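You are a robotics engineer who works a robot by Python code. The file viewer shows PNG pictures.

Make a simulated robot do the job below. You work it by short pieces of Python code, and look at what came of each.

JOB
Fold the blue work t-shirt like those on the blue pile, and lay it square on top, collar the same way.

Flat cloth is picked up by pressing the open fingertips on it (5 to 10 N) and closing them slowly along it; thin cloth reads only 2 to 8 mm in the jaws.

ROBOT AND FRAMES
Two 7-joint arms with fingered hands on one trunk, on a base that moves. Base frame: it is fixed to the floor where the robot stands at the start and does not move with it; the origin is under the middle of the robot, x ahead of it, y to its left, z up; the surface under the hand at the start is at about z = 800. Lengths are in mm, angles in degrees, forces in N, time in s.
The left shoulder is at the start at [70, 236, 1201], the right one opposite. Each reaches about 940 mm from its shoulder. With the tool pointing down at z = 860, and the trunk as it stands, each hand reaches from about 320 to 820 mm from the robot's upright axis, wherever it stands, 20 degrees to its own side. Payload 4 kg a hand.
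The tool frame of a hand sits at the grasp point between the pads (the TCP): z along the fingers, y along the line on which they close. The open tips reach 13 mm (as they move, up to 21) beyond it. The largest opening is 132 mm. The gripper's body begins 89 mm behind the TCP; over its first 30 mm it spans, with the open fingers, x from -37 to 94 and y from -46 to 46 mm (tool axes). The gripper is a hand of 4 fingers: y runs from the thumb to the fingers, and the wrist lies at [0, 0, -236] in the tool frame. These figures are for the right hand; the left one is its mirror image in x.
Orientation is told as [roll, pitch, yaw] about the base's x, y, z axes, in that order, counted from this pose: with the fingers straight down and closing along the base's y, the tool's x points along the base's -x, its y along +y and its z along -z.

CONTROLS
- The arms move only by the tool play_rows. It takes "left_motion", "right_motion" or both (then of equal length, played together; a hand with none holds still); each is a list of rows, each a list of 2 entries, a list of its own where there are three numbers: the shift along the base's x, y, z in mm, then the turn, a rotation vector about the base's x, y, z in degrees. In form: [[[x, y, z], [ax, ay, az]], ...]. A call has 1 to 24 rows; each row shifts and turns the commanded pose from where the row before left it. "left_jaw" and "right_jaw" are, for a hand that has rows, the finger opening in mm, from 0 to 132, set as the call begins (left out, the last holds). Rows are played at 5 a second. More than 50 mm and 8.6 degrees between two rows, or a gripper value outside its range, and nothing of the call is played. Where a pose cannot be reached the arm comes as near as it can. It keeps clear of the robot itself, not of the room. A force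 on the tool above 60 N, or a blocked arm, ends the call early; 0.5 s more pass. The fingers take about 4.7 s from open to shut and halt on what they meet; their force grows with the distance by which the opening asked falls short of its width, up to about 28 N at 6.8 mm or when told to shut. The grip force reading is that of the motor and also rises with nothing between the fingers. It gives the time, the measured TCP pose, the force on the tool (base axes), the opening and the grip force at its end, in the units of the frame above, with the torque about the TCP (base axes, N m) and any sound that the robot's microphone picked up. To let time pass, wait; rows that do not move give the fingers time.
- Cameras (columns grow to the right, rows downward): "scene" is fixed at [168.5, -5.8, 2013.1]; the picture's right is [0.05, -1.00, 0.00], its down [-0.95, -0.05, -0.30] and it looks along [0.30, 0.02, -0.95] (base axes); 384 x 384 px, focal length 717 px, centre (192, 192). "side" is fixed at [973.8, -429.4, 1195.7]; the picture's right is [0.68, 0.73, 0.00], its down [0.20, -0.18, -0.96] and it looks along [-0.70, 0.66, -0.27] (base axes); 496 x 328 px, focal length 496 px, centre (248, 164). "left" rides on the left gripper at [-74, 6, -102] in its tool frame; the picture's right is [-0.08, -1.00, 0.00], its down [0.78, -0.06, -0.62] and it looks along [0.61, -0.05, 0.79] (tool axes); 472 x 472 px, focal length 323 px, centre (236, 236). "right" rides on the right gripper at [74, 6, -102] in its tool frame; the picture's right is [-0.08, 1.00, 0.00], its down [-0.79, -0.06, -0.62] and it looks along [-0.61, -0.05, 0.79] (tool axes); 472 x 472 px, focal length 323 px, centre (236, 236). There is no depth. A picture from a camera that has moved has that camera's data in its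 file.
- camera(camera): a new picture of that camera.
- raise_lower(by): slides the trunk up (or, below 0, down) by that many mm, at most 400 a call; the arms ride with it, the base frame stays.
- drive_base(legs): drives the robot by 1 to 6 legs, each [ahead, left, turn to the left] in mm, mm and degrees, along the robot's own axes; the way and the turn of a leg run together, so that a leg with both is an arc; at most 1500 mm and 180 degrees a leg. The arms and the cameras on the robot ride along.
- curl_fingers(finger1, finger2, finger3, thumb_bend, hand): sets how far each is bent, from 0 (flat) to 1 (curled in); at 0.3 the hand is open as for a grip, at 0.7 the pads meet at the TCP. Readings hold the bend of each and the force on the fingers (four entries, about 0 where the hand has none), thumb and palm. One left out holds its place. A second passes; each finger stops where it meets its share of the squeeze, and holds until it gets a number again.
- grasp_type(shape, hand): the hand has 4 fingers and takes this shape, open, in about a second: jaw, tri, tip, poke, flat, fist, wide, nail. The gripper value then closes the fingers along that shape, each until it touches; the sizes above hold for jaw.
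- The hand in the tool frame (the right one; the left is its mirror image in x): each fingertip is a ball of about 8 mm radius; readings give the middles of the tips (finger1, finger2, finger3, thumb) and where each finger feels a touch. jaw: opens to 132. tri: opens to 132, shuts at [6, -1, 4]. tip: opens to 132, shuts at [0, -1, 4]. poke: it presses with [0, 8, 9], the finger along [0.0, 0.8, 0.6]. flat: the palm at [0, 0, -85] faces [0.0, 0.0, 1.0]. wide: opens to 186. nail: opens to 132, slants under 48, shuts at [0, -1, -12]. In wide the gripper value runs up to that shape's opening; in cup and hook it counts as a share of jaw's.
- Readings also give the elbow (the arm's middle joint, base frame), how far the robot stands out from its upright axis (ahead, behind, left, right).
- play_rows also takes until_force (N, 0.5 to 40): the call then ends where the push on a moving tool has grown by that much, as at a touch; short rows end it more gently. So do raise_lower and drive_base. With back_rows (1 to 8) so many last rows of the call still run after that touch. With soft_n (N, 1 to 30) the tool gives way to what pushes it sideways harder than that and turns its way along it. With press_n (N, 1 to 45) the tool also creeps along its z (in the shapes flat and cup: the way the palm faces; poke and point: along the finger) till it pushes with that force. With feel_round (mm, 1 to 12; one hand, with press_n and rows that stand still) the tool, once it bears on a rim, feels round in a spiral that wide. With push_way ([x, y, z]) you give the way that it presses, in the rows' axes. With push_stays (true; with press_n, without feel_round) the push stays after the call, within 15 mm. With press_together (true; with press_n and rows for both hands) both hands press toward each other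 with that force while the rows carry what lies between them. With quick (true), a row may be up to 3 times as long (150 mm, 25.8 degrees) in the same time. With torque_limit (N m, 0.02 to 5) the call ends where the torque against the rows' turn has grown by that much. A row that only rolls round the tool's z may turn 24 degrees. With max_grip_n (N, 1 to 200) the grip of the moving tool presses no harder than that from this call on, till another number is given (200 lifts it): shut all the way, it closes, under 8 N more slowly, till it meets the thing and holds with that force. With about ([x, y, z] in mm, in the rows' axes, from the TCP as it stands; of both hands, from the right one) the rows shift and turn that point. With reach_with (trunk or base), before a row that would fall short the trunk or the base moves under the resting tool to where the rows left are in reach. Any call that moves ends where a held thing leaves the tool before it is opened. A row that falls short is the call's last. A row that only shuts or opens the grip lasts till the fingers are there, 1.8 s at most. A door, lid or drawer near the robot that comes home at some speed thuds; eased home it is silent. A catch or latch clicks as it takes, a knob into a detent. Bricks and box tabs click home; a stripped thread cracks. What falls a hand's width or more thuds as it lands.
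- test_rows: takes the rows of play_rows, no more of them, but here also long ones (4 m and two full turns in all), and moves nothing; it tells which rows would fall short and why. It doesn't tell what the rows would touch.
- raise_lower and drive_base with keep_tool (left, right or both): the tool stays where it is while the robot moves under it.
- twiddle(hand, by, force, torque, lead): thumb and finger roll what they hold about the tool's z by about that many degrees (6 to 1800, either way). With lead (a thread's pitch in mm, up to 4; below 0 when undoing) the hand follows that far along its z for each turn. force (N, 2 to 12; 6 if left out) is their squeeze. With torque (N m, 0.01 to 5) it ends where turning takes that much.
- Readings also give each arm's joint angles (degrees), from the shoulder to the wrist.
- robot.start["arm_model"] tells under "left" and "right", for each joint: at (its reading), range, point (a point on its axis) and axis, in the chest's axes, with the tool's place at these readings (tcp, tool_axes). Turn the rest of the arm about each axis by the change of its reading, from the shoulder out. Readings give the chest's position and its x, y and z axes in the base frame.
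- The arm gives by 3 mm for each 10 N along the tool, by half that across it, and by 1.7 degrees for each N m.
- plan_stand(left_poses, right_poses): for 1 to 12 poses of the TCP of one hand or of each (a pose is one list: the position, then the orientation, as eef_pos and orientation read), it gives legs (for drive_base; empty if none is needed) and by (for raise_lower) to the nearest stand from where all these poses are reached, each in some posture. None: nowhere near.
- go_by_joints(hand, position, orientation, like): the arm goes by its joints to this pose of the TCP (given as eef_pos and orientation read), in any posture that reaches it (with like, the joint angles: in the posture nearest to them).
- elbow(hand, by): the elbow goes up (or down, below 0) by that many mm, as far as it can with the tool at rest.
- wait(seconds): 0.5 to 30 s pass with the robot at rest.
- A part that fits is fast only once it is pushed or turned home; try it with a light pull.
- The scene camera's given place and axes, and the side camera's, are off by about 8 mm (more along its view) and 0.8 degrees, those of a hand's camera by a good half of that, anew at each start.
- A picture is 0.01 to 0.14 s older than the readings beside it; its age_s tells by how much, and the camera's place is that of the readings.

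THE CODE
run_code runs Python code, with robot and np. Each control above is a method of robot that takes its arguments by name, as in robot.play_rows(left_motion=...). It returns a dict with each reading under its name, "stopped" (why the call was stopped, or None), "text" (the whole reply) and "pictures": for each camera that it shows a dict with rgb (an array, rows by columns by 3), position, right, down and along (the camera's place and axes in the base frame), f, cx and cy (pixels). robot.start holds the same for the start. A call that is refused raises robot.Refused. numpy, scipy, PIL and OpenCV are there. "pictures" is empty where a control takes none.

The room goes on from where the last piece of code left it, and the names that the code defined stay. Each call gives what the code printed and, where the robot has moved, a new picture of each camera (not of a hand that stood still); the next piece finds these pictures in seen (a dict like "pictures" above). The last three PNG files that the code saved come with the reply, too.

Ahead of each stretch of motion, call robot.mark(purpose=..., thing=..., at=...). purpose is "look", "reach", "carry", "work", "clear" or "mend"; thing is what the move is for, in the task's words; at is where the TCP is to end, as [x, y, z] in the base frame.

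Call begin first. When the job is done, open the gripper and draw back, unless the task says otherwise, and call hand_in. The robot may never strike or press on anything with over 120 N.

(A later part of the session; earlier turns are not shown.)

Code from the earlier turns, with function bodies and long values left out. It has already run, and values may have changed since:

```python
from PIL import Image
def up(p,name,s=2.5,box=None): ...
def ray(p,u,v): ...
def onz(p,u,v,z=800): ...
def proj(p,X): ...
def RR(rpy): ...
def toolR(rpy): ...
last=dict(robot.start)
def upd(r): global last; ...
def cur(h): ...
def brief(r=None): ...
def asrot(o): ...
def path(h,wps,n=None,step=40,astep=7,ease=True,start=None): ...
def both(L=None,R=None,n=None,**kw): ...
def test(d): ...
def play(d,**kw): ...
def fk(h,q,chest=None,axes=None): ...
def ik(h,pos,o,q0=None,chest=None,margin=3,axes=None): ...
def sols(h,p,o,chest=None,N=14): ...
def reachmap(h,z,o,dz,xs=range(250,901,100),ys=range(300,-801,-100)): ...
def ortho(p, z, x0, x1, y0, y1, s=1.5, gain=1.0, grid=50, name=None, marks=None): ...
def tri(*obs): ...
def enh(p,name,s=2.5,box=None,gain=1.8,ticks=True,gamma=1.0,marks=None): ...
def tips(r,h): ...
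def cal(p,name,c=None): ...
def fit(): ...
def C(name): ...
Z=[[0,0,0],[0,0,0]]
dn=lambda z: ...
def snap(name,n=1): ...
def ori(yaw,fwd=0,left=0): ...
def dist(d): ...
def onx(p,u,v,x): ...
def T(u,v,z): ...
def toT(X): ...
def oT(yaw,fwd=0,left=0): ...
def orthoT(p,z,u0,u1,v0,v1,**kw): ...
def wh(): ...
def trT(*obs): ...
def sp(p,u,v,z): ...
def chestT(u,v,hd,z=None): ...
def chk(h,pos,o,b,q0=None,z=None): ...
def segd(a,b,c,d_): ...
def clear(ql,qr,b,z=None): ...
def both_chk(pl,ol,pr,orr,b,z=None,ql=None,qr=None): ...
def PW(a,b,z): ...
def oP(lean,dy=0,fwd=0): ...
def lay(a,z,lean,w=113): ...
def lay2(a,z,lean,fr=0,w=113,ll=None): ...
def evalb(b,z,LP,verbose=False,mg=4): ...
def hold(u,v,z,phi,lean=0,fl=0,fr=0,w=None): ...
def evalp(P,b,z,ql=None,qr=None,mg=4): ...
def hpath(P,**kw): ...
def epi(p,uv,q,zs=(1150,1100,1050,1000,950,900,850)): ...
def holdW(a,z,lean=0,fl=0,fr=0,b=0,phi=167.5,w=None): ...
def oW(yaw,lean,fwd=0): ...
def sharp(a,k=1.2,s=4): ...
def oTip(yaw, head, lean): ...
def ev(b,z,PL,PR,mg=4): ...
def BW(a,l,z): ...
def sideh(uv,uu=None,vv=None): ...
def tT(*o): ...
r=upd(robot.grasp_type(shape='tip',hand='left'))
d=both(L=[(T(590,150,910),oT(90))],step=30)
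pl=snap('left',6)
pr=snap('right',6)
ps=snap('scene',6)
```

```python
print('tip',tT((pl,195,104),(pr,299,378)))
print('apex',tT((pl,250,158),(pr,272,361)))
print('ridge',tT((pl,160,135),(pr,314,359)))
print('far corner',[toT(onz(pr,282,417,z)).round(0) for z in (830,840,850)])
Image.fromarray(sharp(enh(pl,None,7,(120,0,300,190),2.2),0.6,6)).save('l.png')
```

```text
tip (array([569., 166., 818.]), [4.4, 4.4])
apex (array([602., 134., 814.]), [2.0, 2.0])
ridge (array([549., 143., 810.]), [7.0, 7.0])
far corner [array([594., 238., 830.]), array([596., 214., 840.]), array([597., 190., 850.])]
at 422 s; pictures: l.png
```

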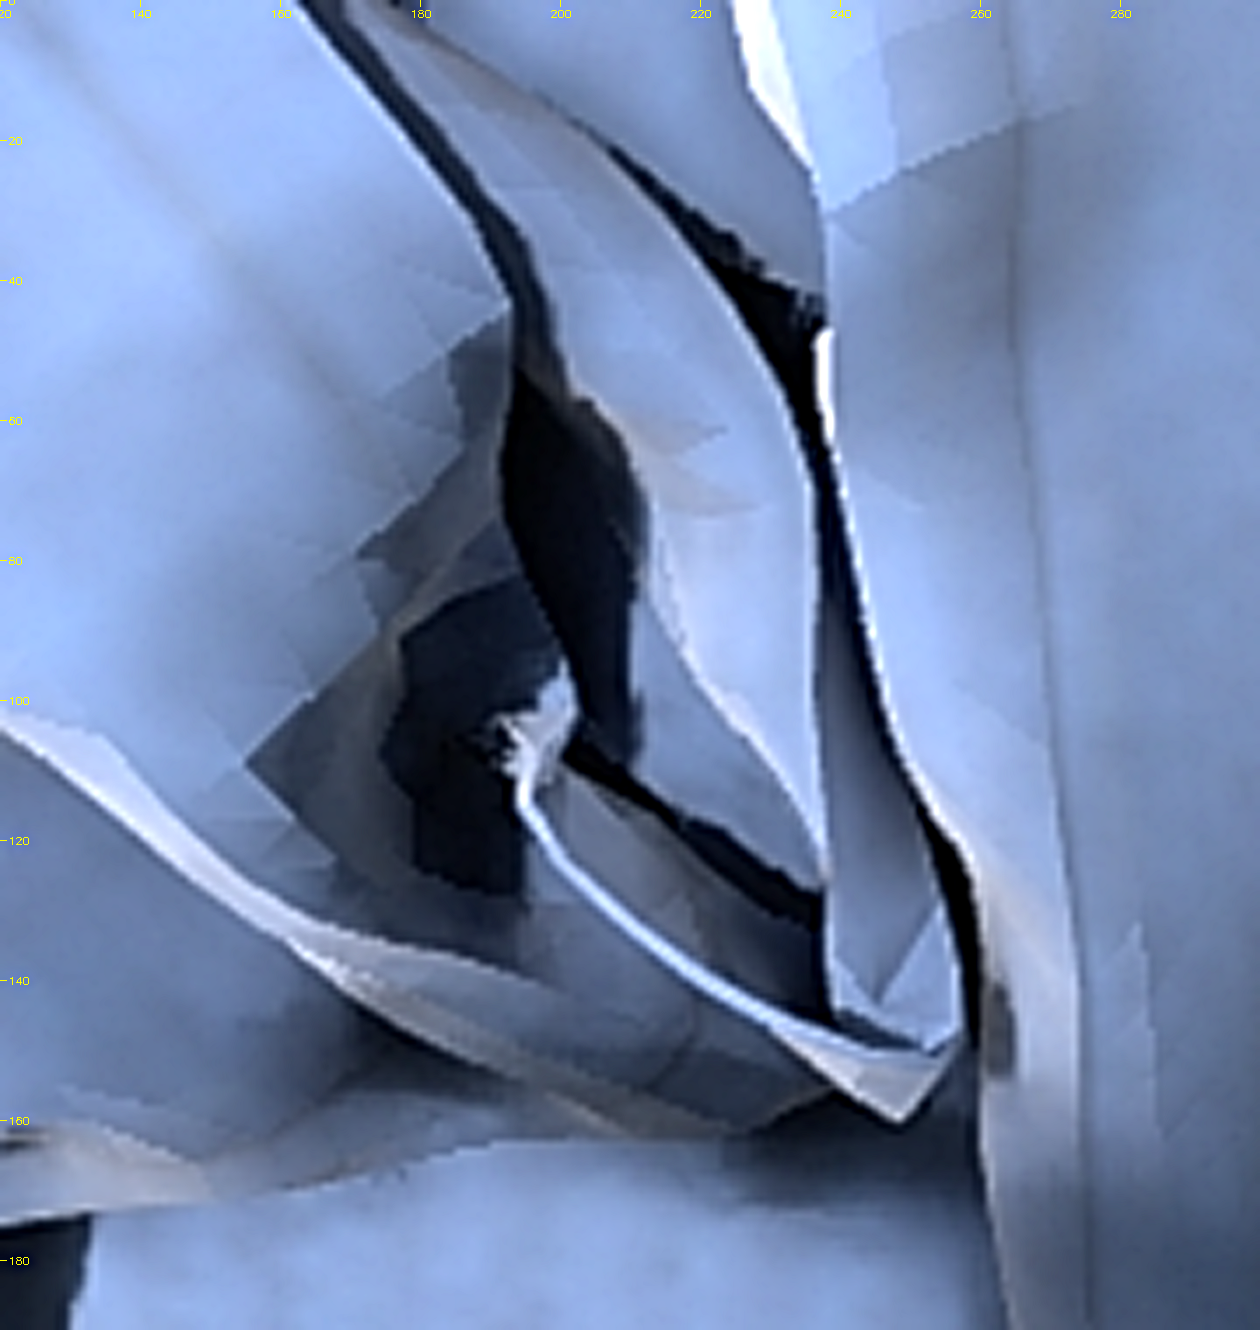

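```python
d=both(L=[(T(583,152,875),oT(165)),(T(581,151,850),oT(180)),(T(581,151,822),None)],step=22,astep=8.2)
r=test(d)
if 'short' not in r['text']:
    play(d,left_jaw=44)
    pl=snap('left',4); a=enh(pl,None,1.7,None,2.6)
    play({'left_motion':[Z]*9},left_jaw=0); print(last['left_fingertips'])
    play(both(L=[(T(562,172,862),oT(184))],step=18))
    pl=snap('left',4); pd=snap('side',4)
    Image.fromarray(np.hstack([a,enh(pl,None,1.7,None,2.6)])).save('h.png')
    enh(pd,'d.png',3.2,(130,150,480,328),2.4,gamma=0.9)
```

```text
every row is in reach
left fingertips at the last pose, as now bent (base frame): [[528.0, 184.0, 835.0], [534.0, 254.0, 817.0], [572.0, 196.0, 834.0], [515.0, 330.0, 818.0]]
t 425.4 stopped None
  left [525.6, 289.8, 822.1] [0.1, 0.0, -166.0] F [-0.4, -0.2, 0.5] open 44.3 grip 0.2 J [77.1, 51.8, -103.2, 83.1, -65.7, -5.3, 30.4]
  right [636.3, 33.2, 914.1] [-0.1, 0.1, 104.3] F [-0.7, 0.2, -0.8] open 59.5 grip 0.1 J [95.6, -15.1, -123.8, 56.2, -62.3, 23.2, -14.0]
t 429.7 stopped None
  left [525.5, 289.9, 822.3] [0.1, 0.0, -166.0] F [-0.7, -0.2, 0.6] open 0.0 grip 28.2 J [77.1, 51.8, -103.2, 83.1, -65.7, -5.3, 30.4]
  right [636.4, 33.2, 914.0] [-0.1, 0.1, 104.2] F [-0.5, 0.4, -0.8] open 59.5 grip 0.1 J [95.6, -15.1, -123.8, 56.2, -62.3, 23.2, -14.0]
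[[-23.8, 86.3, 0.2], [0.1, 9.9, 6.1], [22.2, 79.1, 3.2], [0.0, -6.3, 5.6]]
t 431.3 stopped None
  left [502.1, 305.5, 861.6] [0.3, 0.0, -161.5] F [-0.5, -0.3, 0.7] open 0.0 grip 28.4 J [80.0, 58.3, -100.9, 90.1, -70.3, -5.3, 35.1]
  right [636.4, 33.2, 914.0] [-0.1, 0.1, 104.2] F [-0.4, 0.3, -0.8] open 59.5 grip 0.1 J [95.6, -15.1, -123.8, 56.2, -62.3, 23.2, -14.1]
at 433 s; pictures: scene, left, side, h.png, d.png
```

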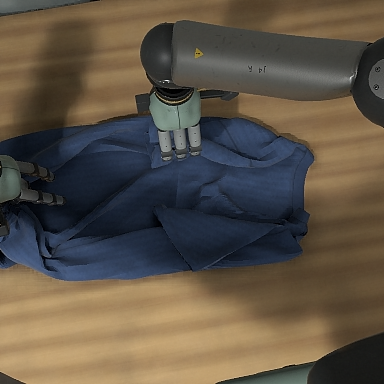

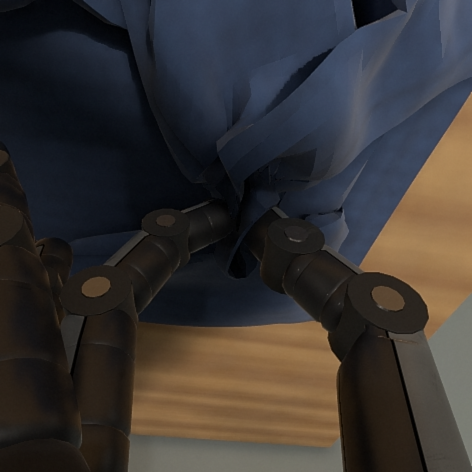

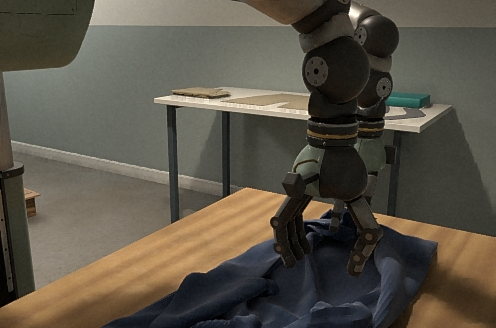

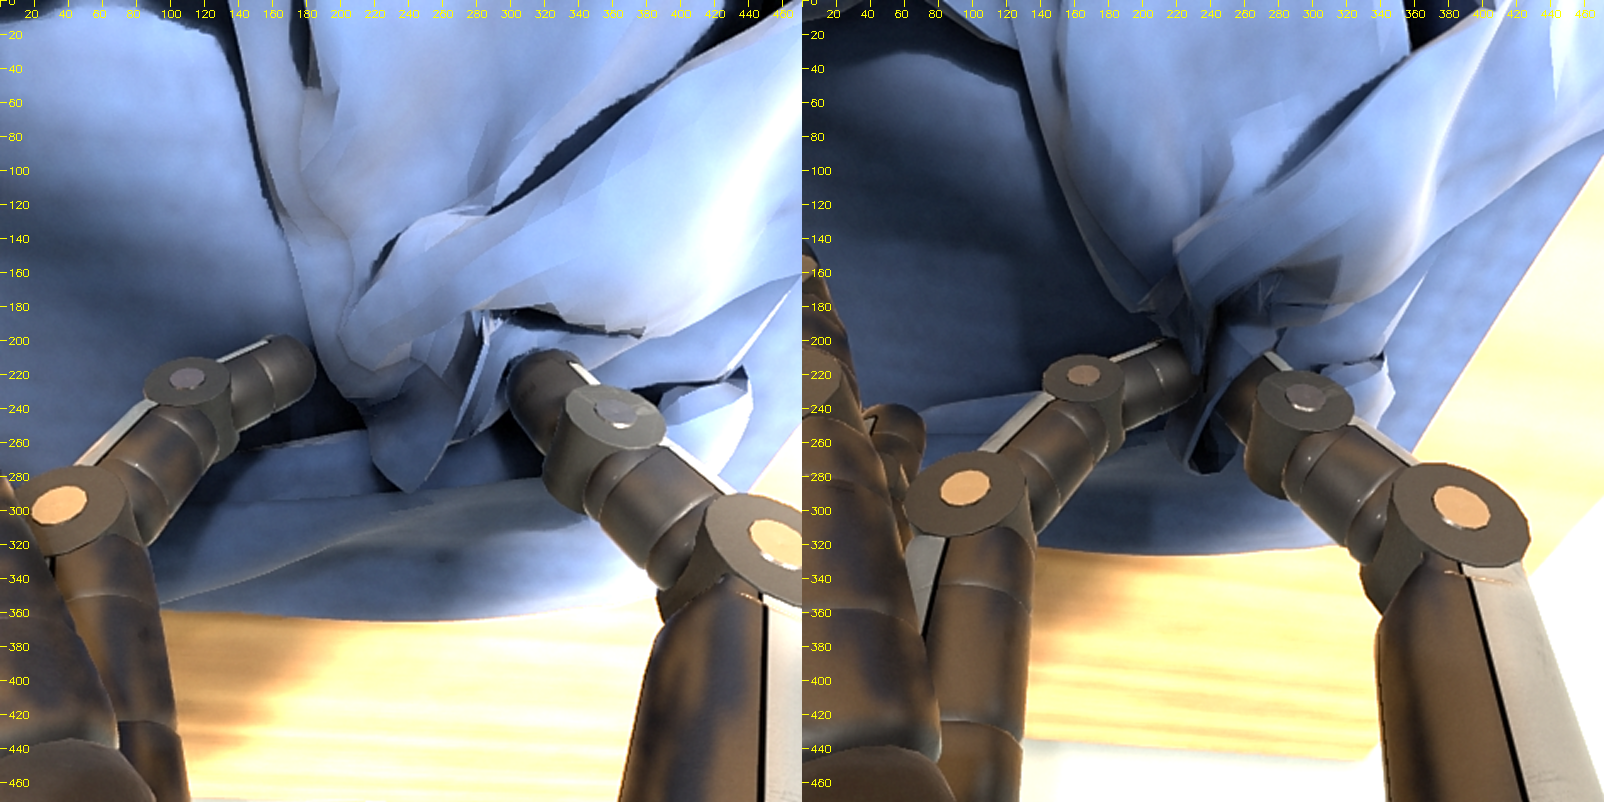

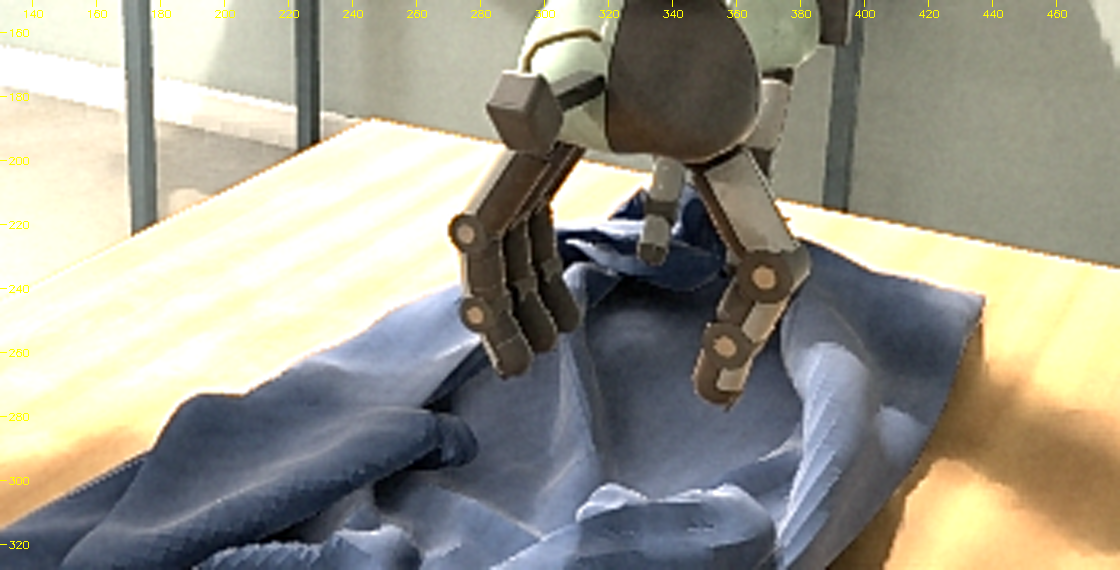

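```python
d=both(L=[(T(510,210,892),oT(195)),(T(440,243,888),oT(200)),(T(395,252,870),oT(200)),(T(374,252,855),oT(200))],step=24)
r=test(d)
if 'short' not in r['text']:
    play(d)
    pd=snap('side',4); a=enh(pd,None,3.2,(230,150,460,310),2.4,gamma=0.9)
    d=both(L=[(T(400,251,872),oT(203)),(T(432,251,880),oT(210)),(T(478,251,864),oT(220)),(T(500,251,832),oT(225))],step=20)
    play(d)
    pl=snap('left',6); pd=snap('side',4); ps=snap('scene',6)
    Image.fromarray(sharp(enh(pl,None,2.2,None,2.6),0.6,4)).save('l.png')
    Image.fromarray(np.hstack([a,enh(pd,None,3.2,(230,150,460,310),2.4,gamma=0.9)])).save('d.png')
    Image.fromarray(sharp(orthoT(ps,820,340,760,-400,240,s=2,gain=1.9),0.6,5)).save('s.png')
```

```text
every row is in reach
left fingertips at the last pose, as now bent (base frame): [[329.0, 251.0, 855.0], [305.0, 328.0, 849.0], [362.0, 284.0, 851.0], [296.0, 342.0, 850.0]]
t 438.6 stopped None
  left [299.5, 336.5, 855.2] [0.0, -0.1, -146.1] F [-0.3, -0.2, 0.6] open 0.0 grip 28.0 J [71.8, 89.8, -101.3, 116.2, -63.1, -12.7, 42.6]
  right [636.5, 33.1, 914.0] [0.0, 0.1, 104.2] F [-0.7, 0.4, -0.7] open 59.5 grip 0.2 J [95.5, -15.1, -124.0, 55.9, -62.2, 23.4, -14.2]
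t 441.9 stopped None
  left [423.0, 366.6, 831.9] [0.0, 0.1, -120.6] F [-0.4, -0.1, 0.8] open 0.0 grip 27.5 J [76.4, 70.5, -103.1, 93.2, -64.2, -6.2, 66.7]
  right [636.1, 33.3, 914.1] [-0.1, 0.1, 104.3] F [-0.7, 0.2, -0.5] open 59.5 grip 0.0 J [95.9, -15.0, -123.7, 56.4, -62.4, 23.3, -14.0]
at 445 s; pictures: scene, left, side, l.png, d.png, s.png
```

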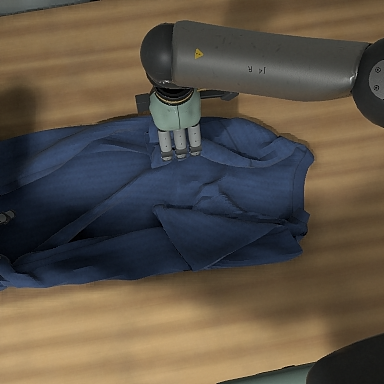

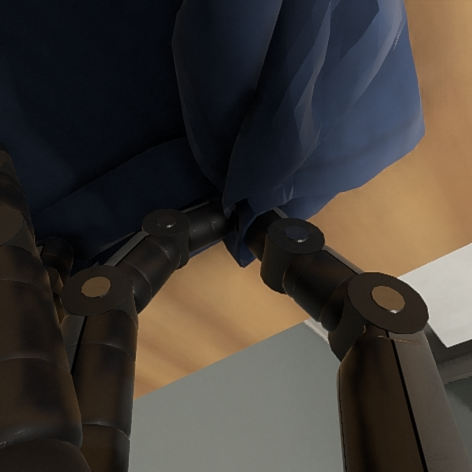

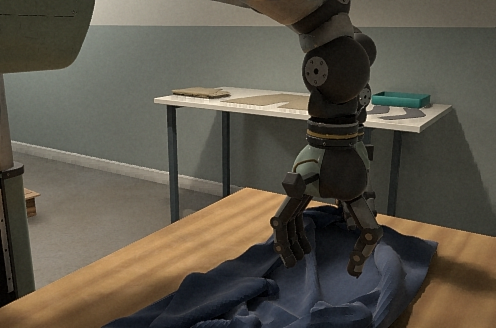

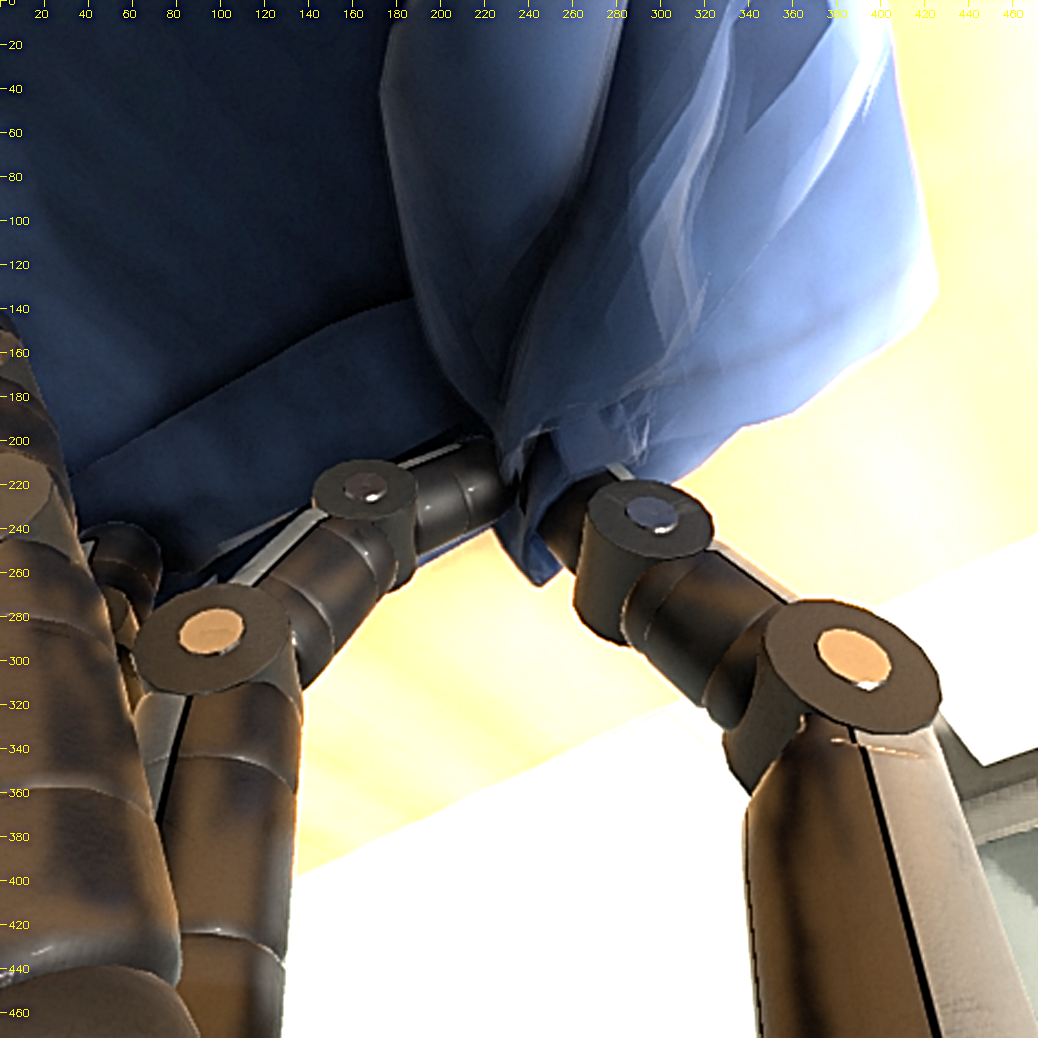

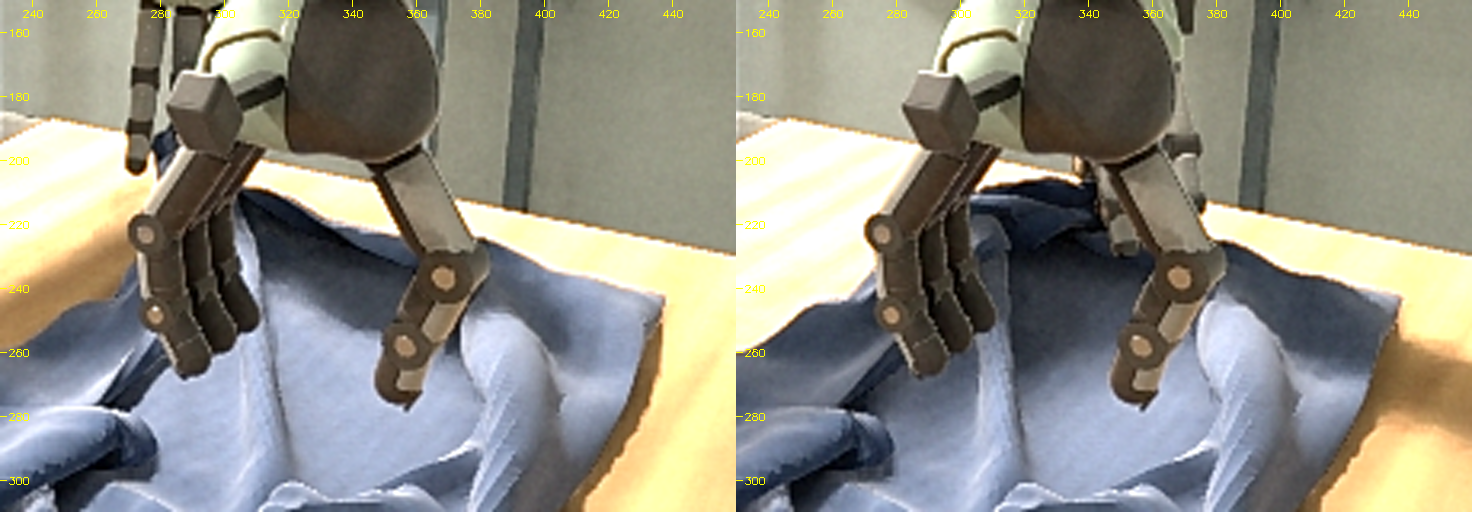

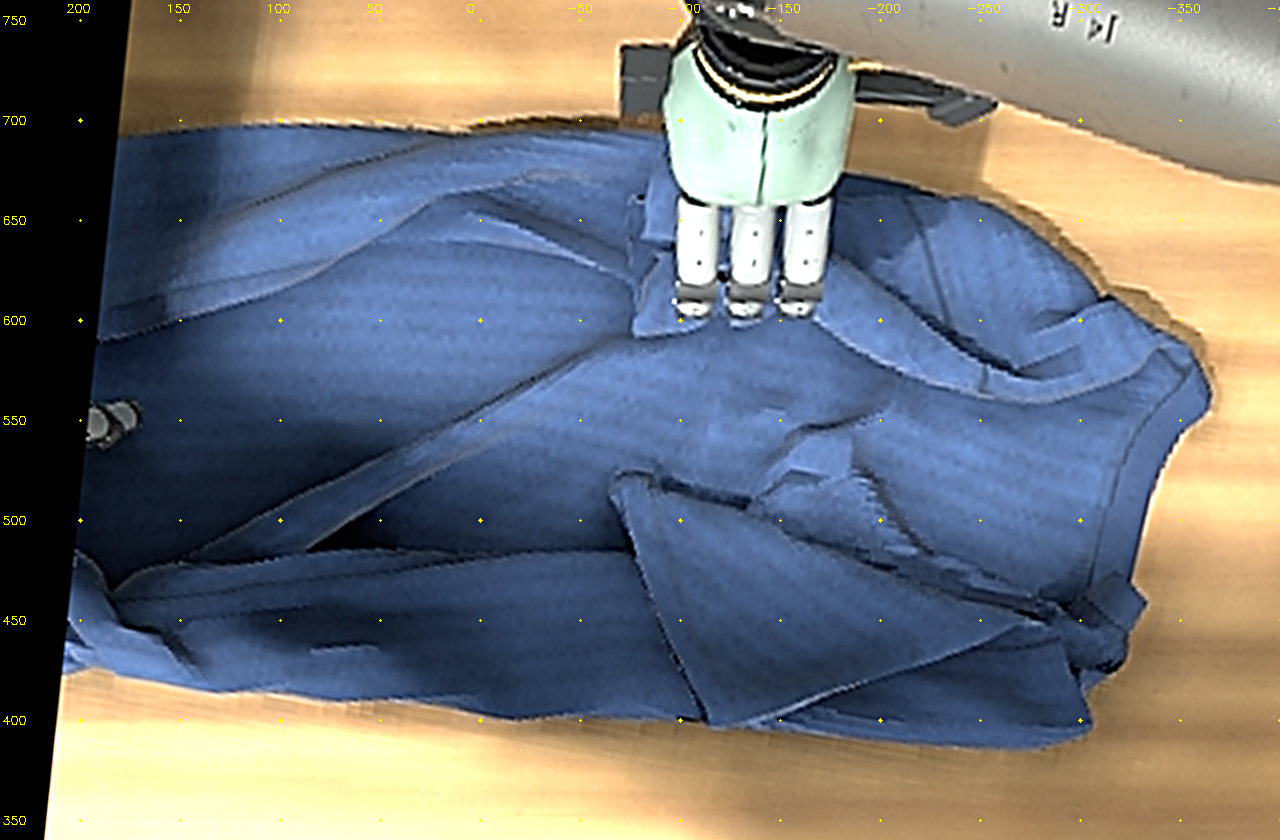

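```python
play(both(L=[(T(516,252,829),None)],n=3,ease=False))
play({'left_motion':[Z]*7},left_jaw=44)
play(both(L=[(T(520,252,870),None)],step=16))
pl=snap('left',6); pd=snap('side',4)
Image.fromarray(sharp(enh(pl,None,2.2,None,3.2,gamma=0.8),0.6,4)).save('l.png')
```

```text
t 448.9 stopped None
  left [438.0, 371.5, 829.1] [0.0, 0.0, -120.6] F [-0.9, -0.3, 0.8] open 0.0 grip 28.1 J [76.2, 68.0, -102.7, 89.4, -64.4, -5.0, 65.6]
  right [636.2, 33.3, 914.0] [-0.1, 0.1, 104.3] F [-0.7, 0.1, -0.7] open 59.5 grip 0.0 J [95.9, -15.0, -123.7, 56.4, -62.4, 23.3, -14.0]
t 451.4 stopped None
  left [438.0, 371.6, 829.0] [-0.1, 0.0, -120.6] F [-0.5, -0.4, 0.8] open 42.9 grip 0.0 J [76.2, 68.0, -102.7, 89.4, -64.3, -5.1, 65.6]
  right [636.4, 33.2, 914.0] [-0.1, 0.1, 104.2] F [-0.6, 0.0, -0.9] open 59.5 grip 0.2 J [95.9, -15.0, -123.7, 56.4, -62.4, 23.3, -14.0]
t 452.7 stopped None
  left [441.7, 372.9, 869.5] [0.0, 0.0, -120.5] F [-0.2, -0.2, 0.9] open 42.9 grip 0.1 J [79.9, 69.9, -100.2, 92.2, -70.4, -4.4, 66.7]
  right [636.3, 33.2, 914.1] [-0.1, 0.1, 104.2] F [-0.7, 0.2, -0.7] open 59.5 grip 0.1 J [95.9, -15.0, -123.7, 56.4, -62.4, 23.3, -14.0]
at 453 s; pictures: scene, left, side, l.png
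```

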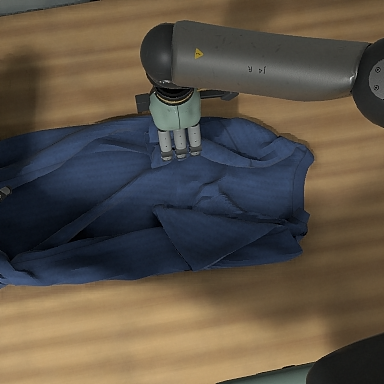

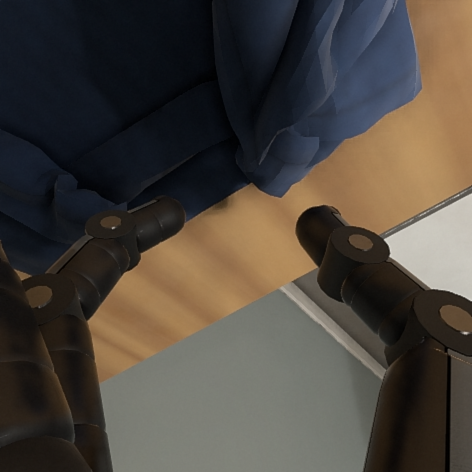

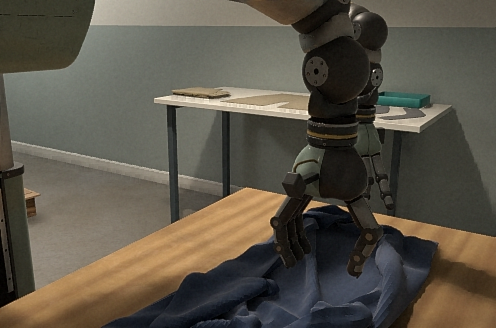

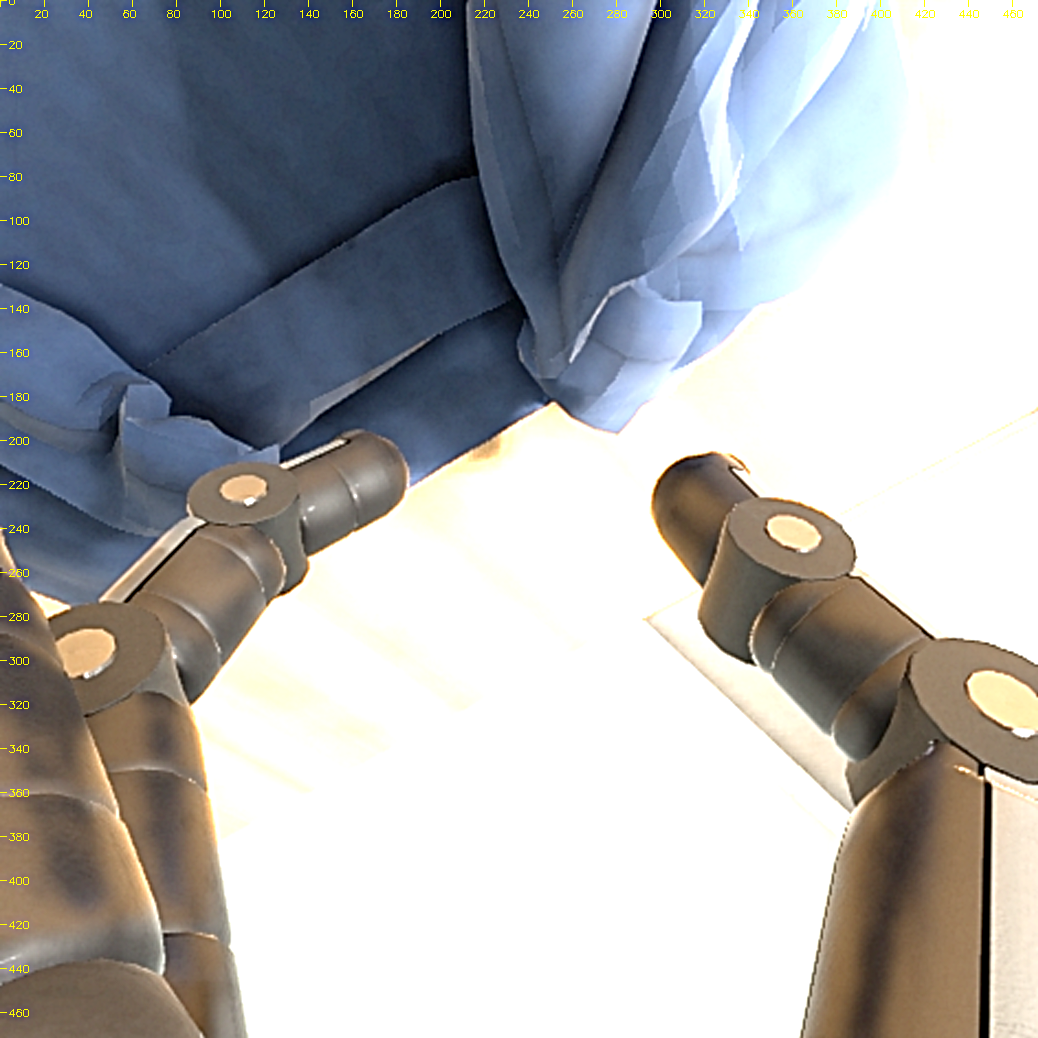

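```python
robot.mark(purpose="mend", thing="blue work t-shirt (far flap)", at=T(632,70,830).round().tolist())
d=both(L=[(T(560,200,900),oT(240)),(T(632,62,892),oT(268))],step=36,astep=8)
r=test(d)
if 'short' not in r['text']:
    play(d)
    pl=snap('left',6); pr=snap('right',6); ps=snap('scene',6)
    Image.fromarray(sharp(enh(pl,None,2.4,(0,0,472,420),2.8,marks=[T(632,70,835)]),0.6,4)).save('l.png')
    Image.fromarray(sharp(enh(pr,None,4,(100,180,340,440),2.0,marks=[T(632,70,835)]),0.6,4)).save('r.png')
```

```text
every row is in reach
left fingertips at the last pose, as now bent (base frame): [[697.0, 214.0, 900.0], [626.0, 222.0, 887.0], [688.0, 259.0, 901.0], [566.0, 209.0, 889.0]]
t 455.2 stopped None
  left [597.1, 215.2, 892.1] [-0.6, 0.0, -77.7] F [-0.4, 0.3, 0.7] open 42.9 grip 0.0 J [87.7, 39.1, -106.2, 80.6, -72.6, 1.2, 129.5]
  right [636.5, 33.3, 914.1] [-0.1, 0.1, 104.2] F [-0.8, 0.3, -0.9] open 59.5 grip 0.0 J [95.8, -15.1, -123.7, 56.4, -62.4, 23.2, -13.9]
at 455 s; pictures: scene, left, side, l.png, r.png
```

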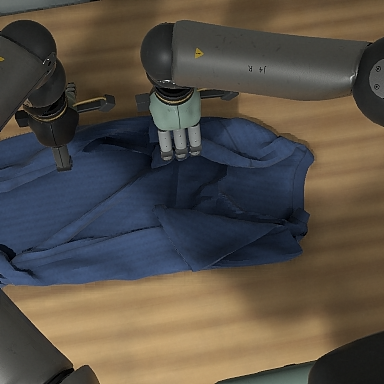

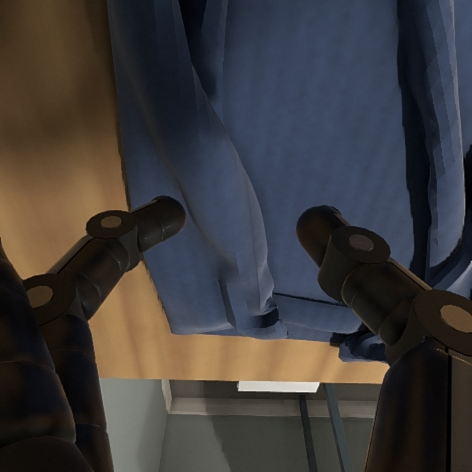

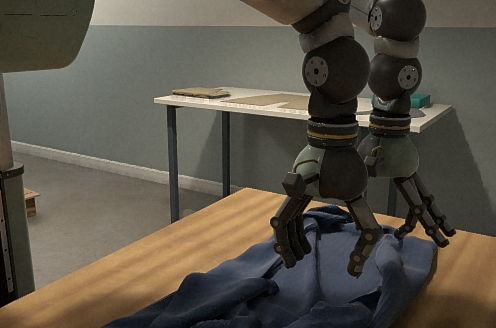

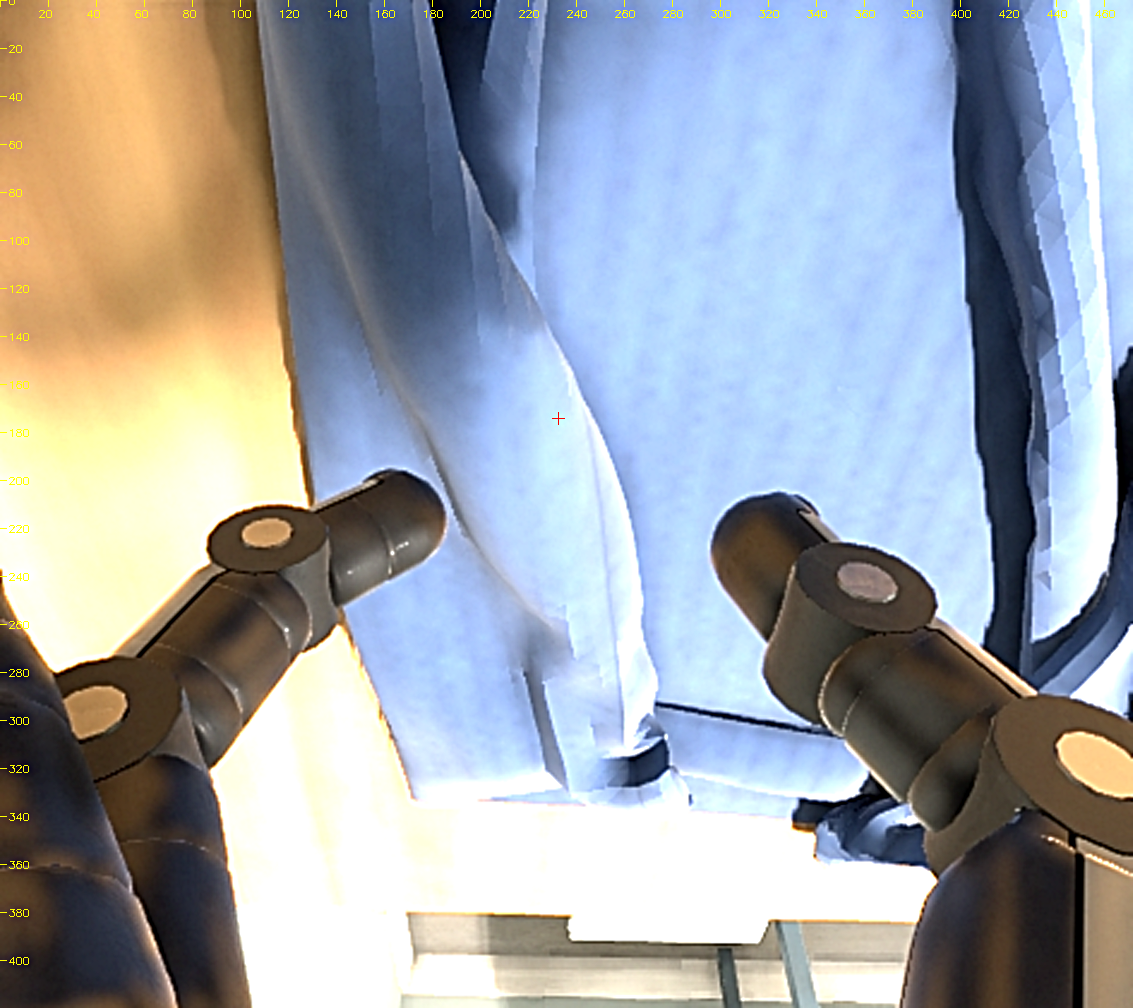

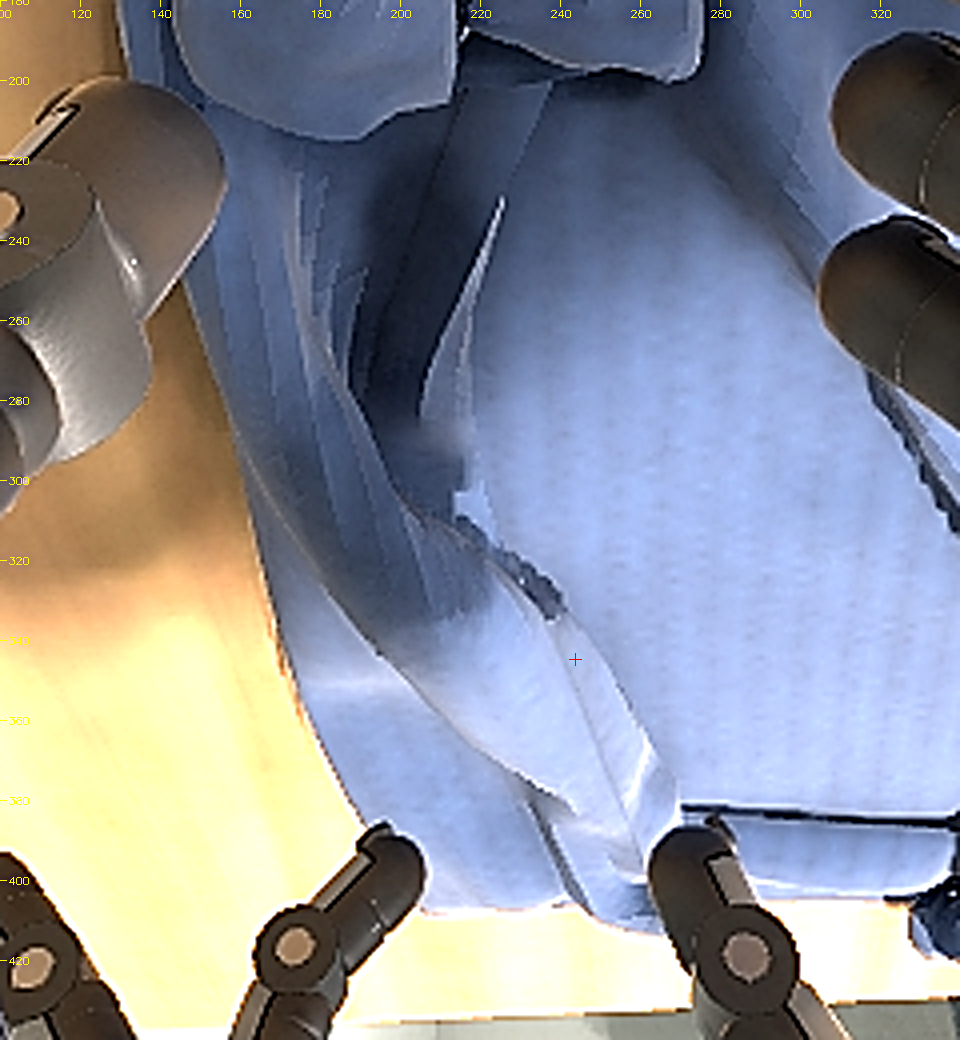

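```python
play(both(L=[(T(630,58,824),None)],step=22),left_jaw=36)
play({'left_motion':[Z]*8},left_jaw=0); print(last['left_fingertips'])
play(both(L=[(T(615,58,848),None),(T(585,58,846),None),(T(568,58,829),None)],step=15))
pl=snap('left',6); pr=snap('right',6); ps=snap('scene',6); pd=snap('side',4)
Image.fromarray(sharp(orthoT(ps,820,340,760,-400,240,s=2,gain=1.9),0.6,5)).save('s.png')
Image.fromarray(np.hstack([enh(pl,None,1.7,None,2.8),enh(pr,None,1.7,None,2.0)])).save('h.png')
```

```text
t 456.9 stopped None
  left [595.3, 212.5, 824.5] [-0.5, 0.0, -77.8] F [-0.3, -0.3, 0.9] open 36.1 grip 0.1 J [80.5, 36.4, -107.2, 74.6, -66.3, -1.3, 126.6]
  right [636.4, 33.2, 914.1] [-0.1, 0.1, 104.2] F [-0.9, 0.2, -0.7] open 59.5 grip 0.0 J [95.8, -15.1, -123.7, 56.4, -62.4, 23.2, -13.9]
t 461.0 stopped None
  left [595.5, 212.4, 824.8] [-0.5, -0.1, -77.8] F [-0.3, -0.4, 0.9] open 0.0 grip 28.2 J [80.5, 36.4, -107.2, 74.6, -66.3, -1.3, 126.6]
  right [636.4, 33.2, 914.0] [-0.1, 0.1, 104.2] F [-0.8, 0.1, -0.7] open 59.5 grip 0.0 J [95.8, -15.1, -123.7, 56.4, -62.4, 23.3, -14.0]
[[-22.7, 89.1, -1.4], [0.1, 4.7, 6.6], [23.0, 78.6, 3.0], [-0.1, -5.3, 3.3]]
t 463.2 stopped None
  left [536.4, 196.7, 828.8] [-0.5, 0.0, -77.8] F [-0.5, -0.4, 0.4] open 0.0 grip 27.7 J [80.6, 44.4, -107.1, 91.3, -66.7, -7.1, 134.0]
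  right [636.3, 33.2, 914.0] [-0.1, 0.1, 104.2] F [-0.8, 0.1, -1.0] open 59.5 grip 0.0 J [95.9, -15.1, -123.6, 56.4, -62.5, 23.3, -14.0]
at 463 s; pictures: scene, left, side, s.png, h.png
```

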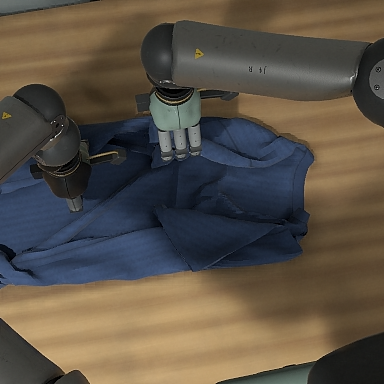

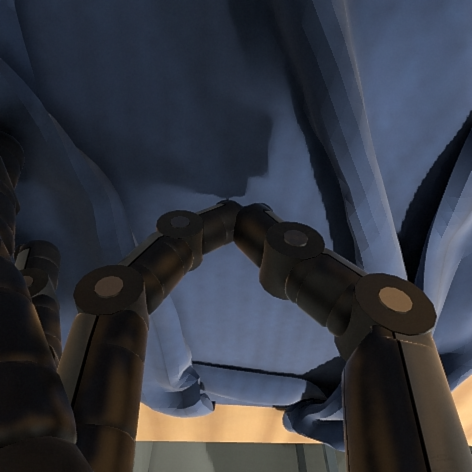

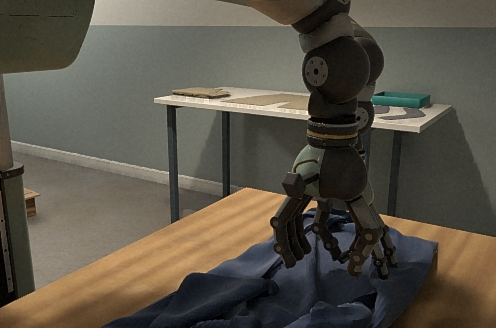

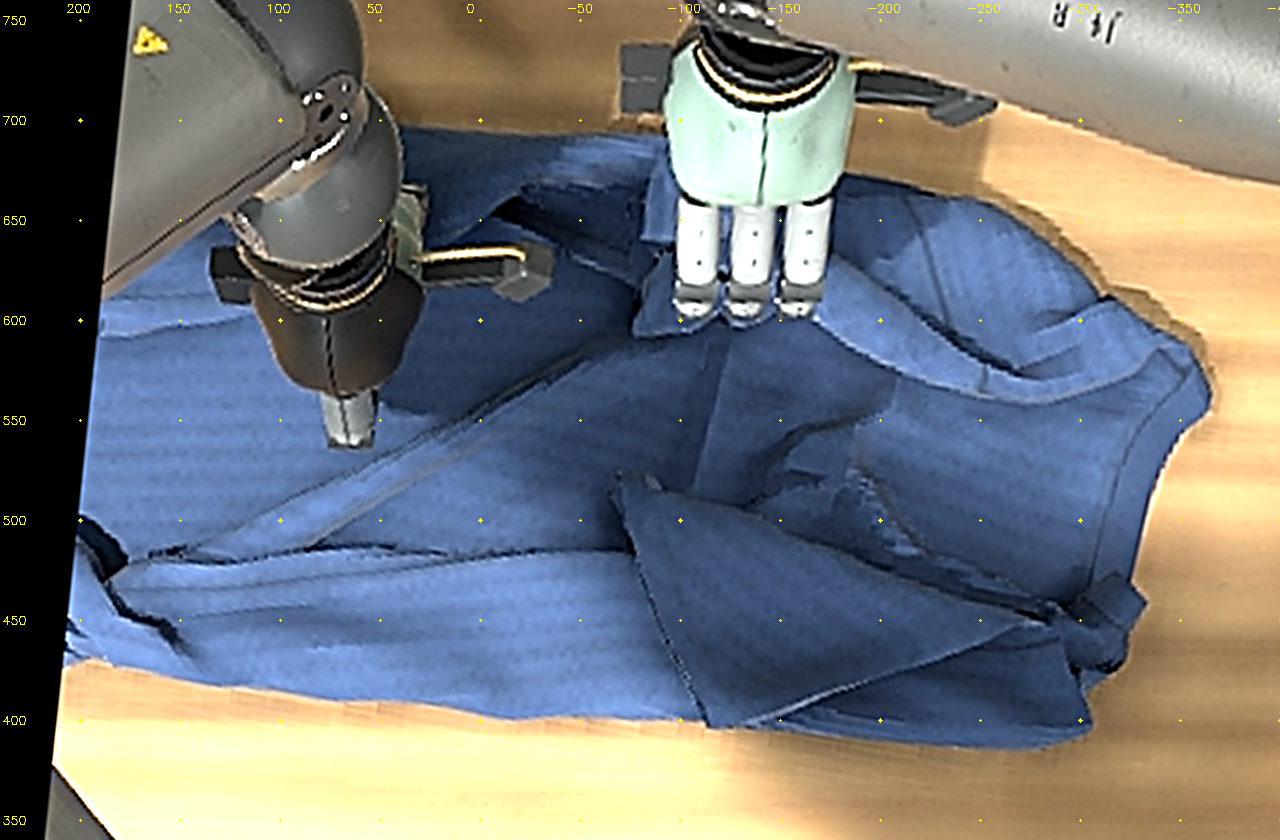

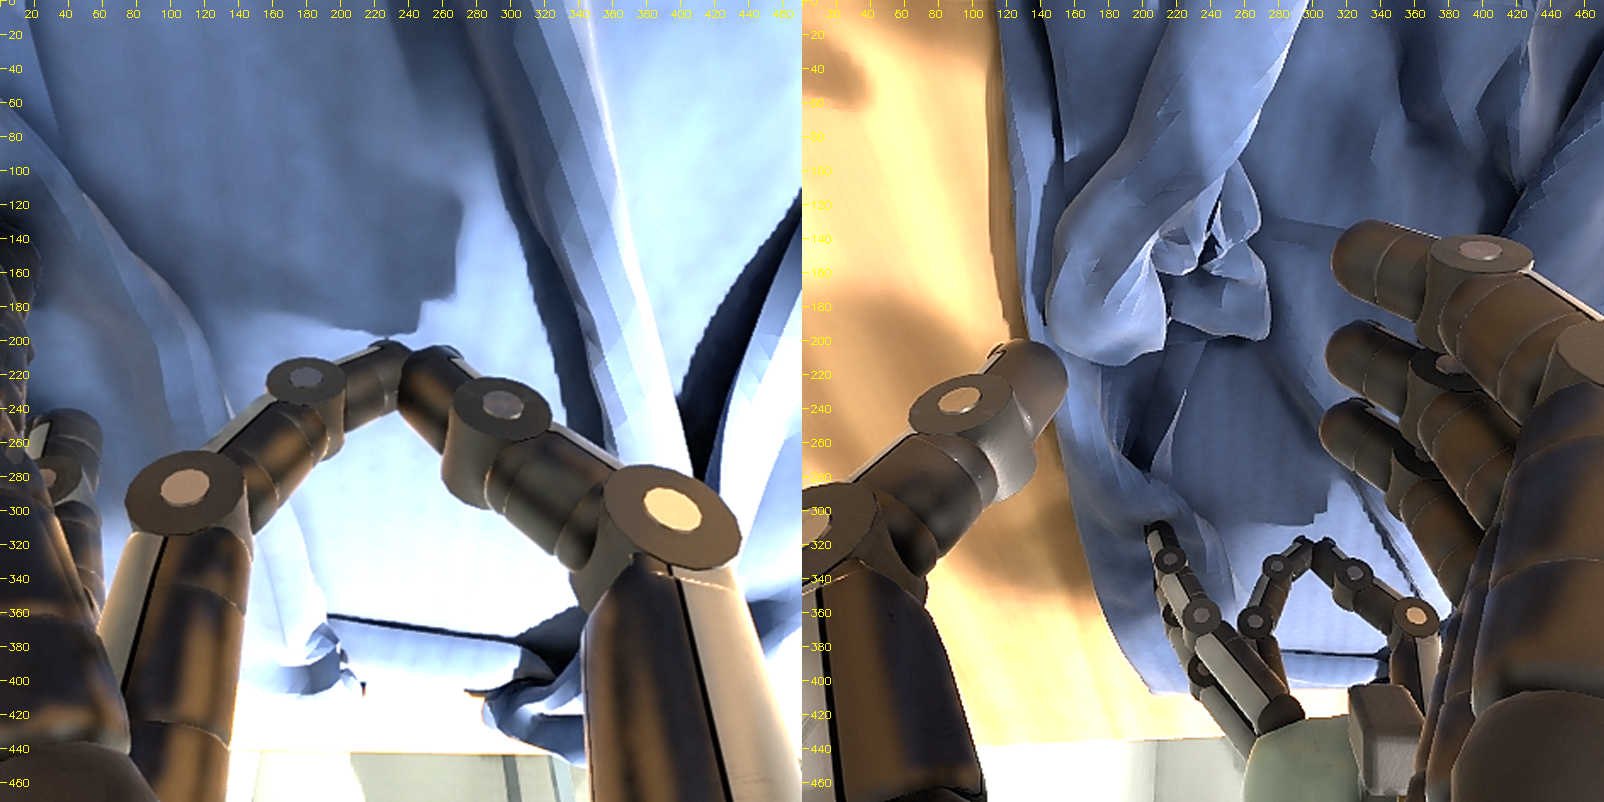

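```python
robot.mark(purpose="reach", thing="blue work t-shirt (shoulders)", at=T(402,-292,818).round().tolist())
play(both(L=[(T(566,56,900),oT(262))],step=30),left_jaw=60)
r=upd(robot.grasp_type(shape='jaw',hand='left'))
d=both(L=[(T(470,-60,950),oT(215)),(T(402,-285,905),oT(152))],
       R=[(T(600,-230,930),oT(97)),(T(572,-305,905),oT(104))],step=38,astep=8)
r=test(d)
if 'short' not in r['text']:
    play(d,left_jaw=44,right_jaw=44)
    pl=snap('left',8); pr=snap('right',8); ps=snap('scene',6); pd=snap('side',4)
    Image.fromarray(sharp(enh(pl,None,2.6,(0,0,472,400),2.8),0.6,4)).save('l.png')
    Image.fromarray(sharp(enh(pr,None,2.6,(0,0,472,400),2.0),0.6,4)).save('r.png')
    enh(pd,'d.png',3.2,(130,150,480,328),2.4,gamma=0.9)
```

```text
t 464.8 stopped None
  left [534.5, 194.2, 900.6] [0.4, -0.1, -83.6] F [0.0, -0.1, 0.7] open 59.1 grip 0.0 J [88.8, 47.7, -105.8, 99.7, -73.2, -4.0, 133.2]
  right [636.3, 33.2, 914.1] [-0.1, 0.1, 104.2] F [-0.9, 0.0, -1.2] open 59.5 grip 0.2 J [96.1, -15.0, -123.6, 56.5, -62.6, 23.4, -14.0]
every row is in reach
left fingertips at the last pose, as now bent (base frame): [[419.0, -245.0, 900.0], [442.0, -249.0, 900.0], [464.0, -256.0, 900.0], [477.0, -107.0, 900.0]]
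right fingertips at the last pose, as now bent (base frame): [[607.0, -192.0, 900.0], [596.0, -172.0, 900.0], [585.0, -152.0, 901.0], [665.0, -135.0, 901.0]]
t 470.0 stopped None
  left [459.8, -179.4, 905.4] [0.1, 0.1, 166.2] F [-0.4, -0.1, 0.8] open 44.3 grip 0.2 J [94.3, -3.2, -111.2, 108.8, -68.2, -2.9, 82.2]
  right [629.8, -155.2, 905.4] [0.3, -0.3, 118.3] F [-0.8, 0.0, -1.1] open 42.9 grip 0.1 J [103.0, 15.3, -126.4, 96.1, -55.9, 9.3, -24.1]
at 470 s; pictures: scene, right, left, side, l.png, r.png, d.png
```

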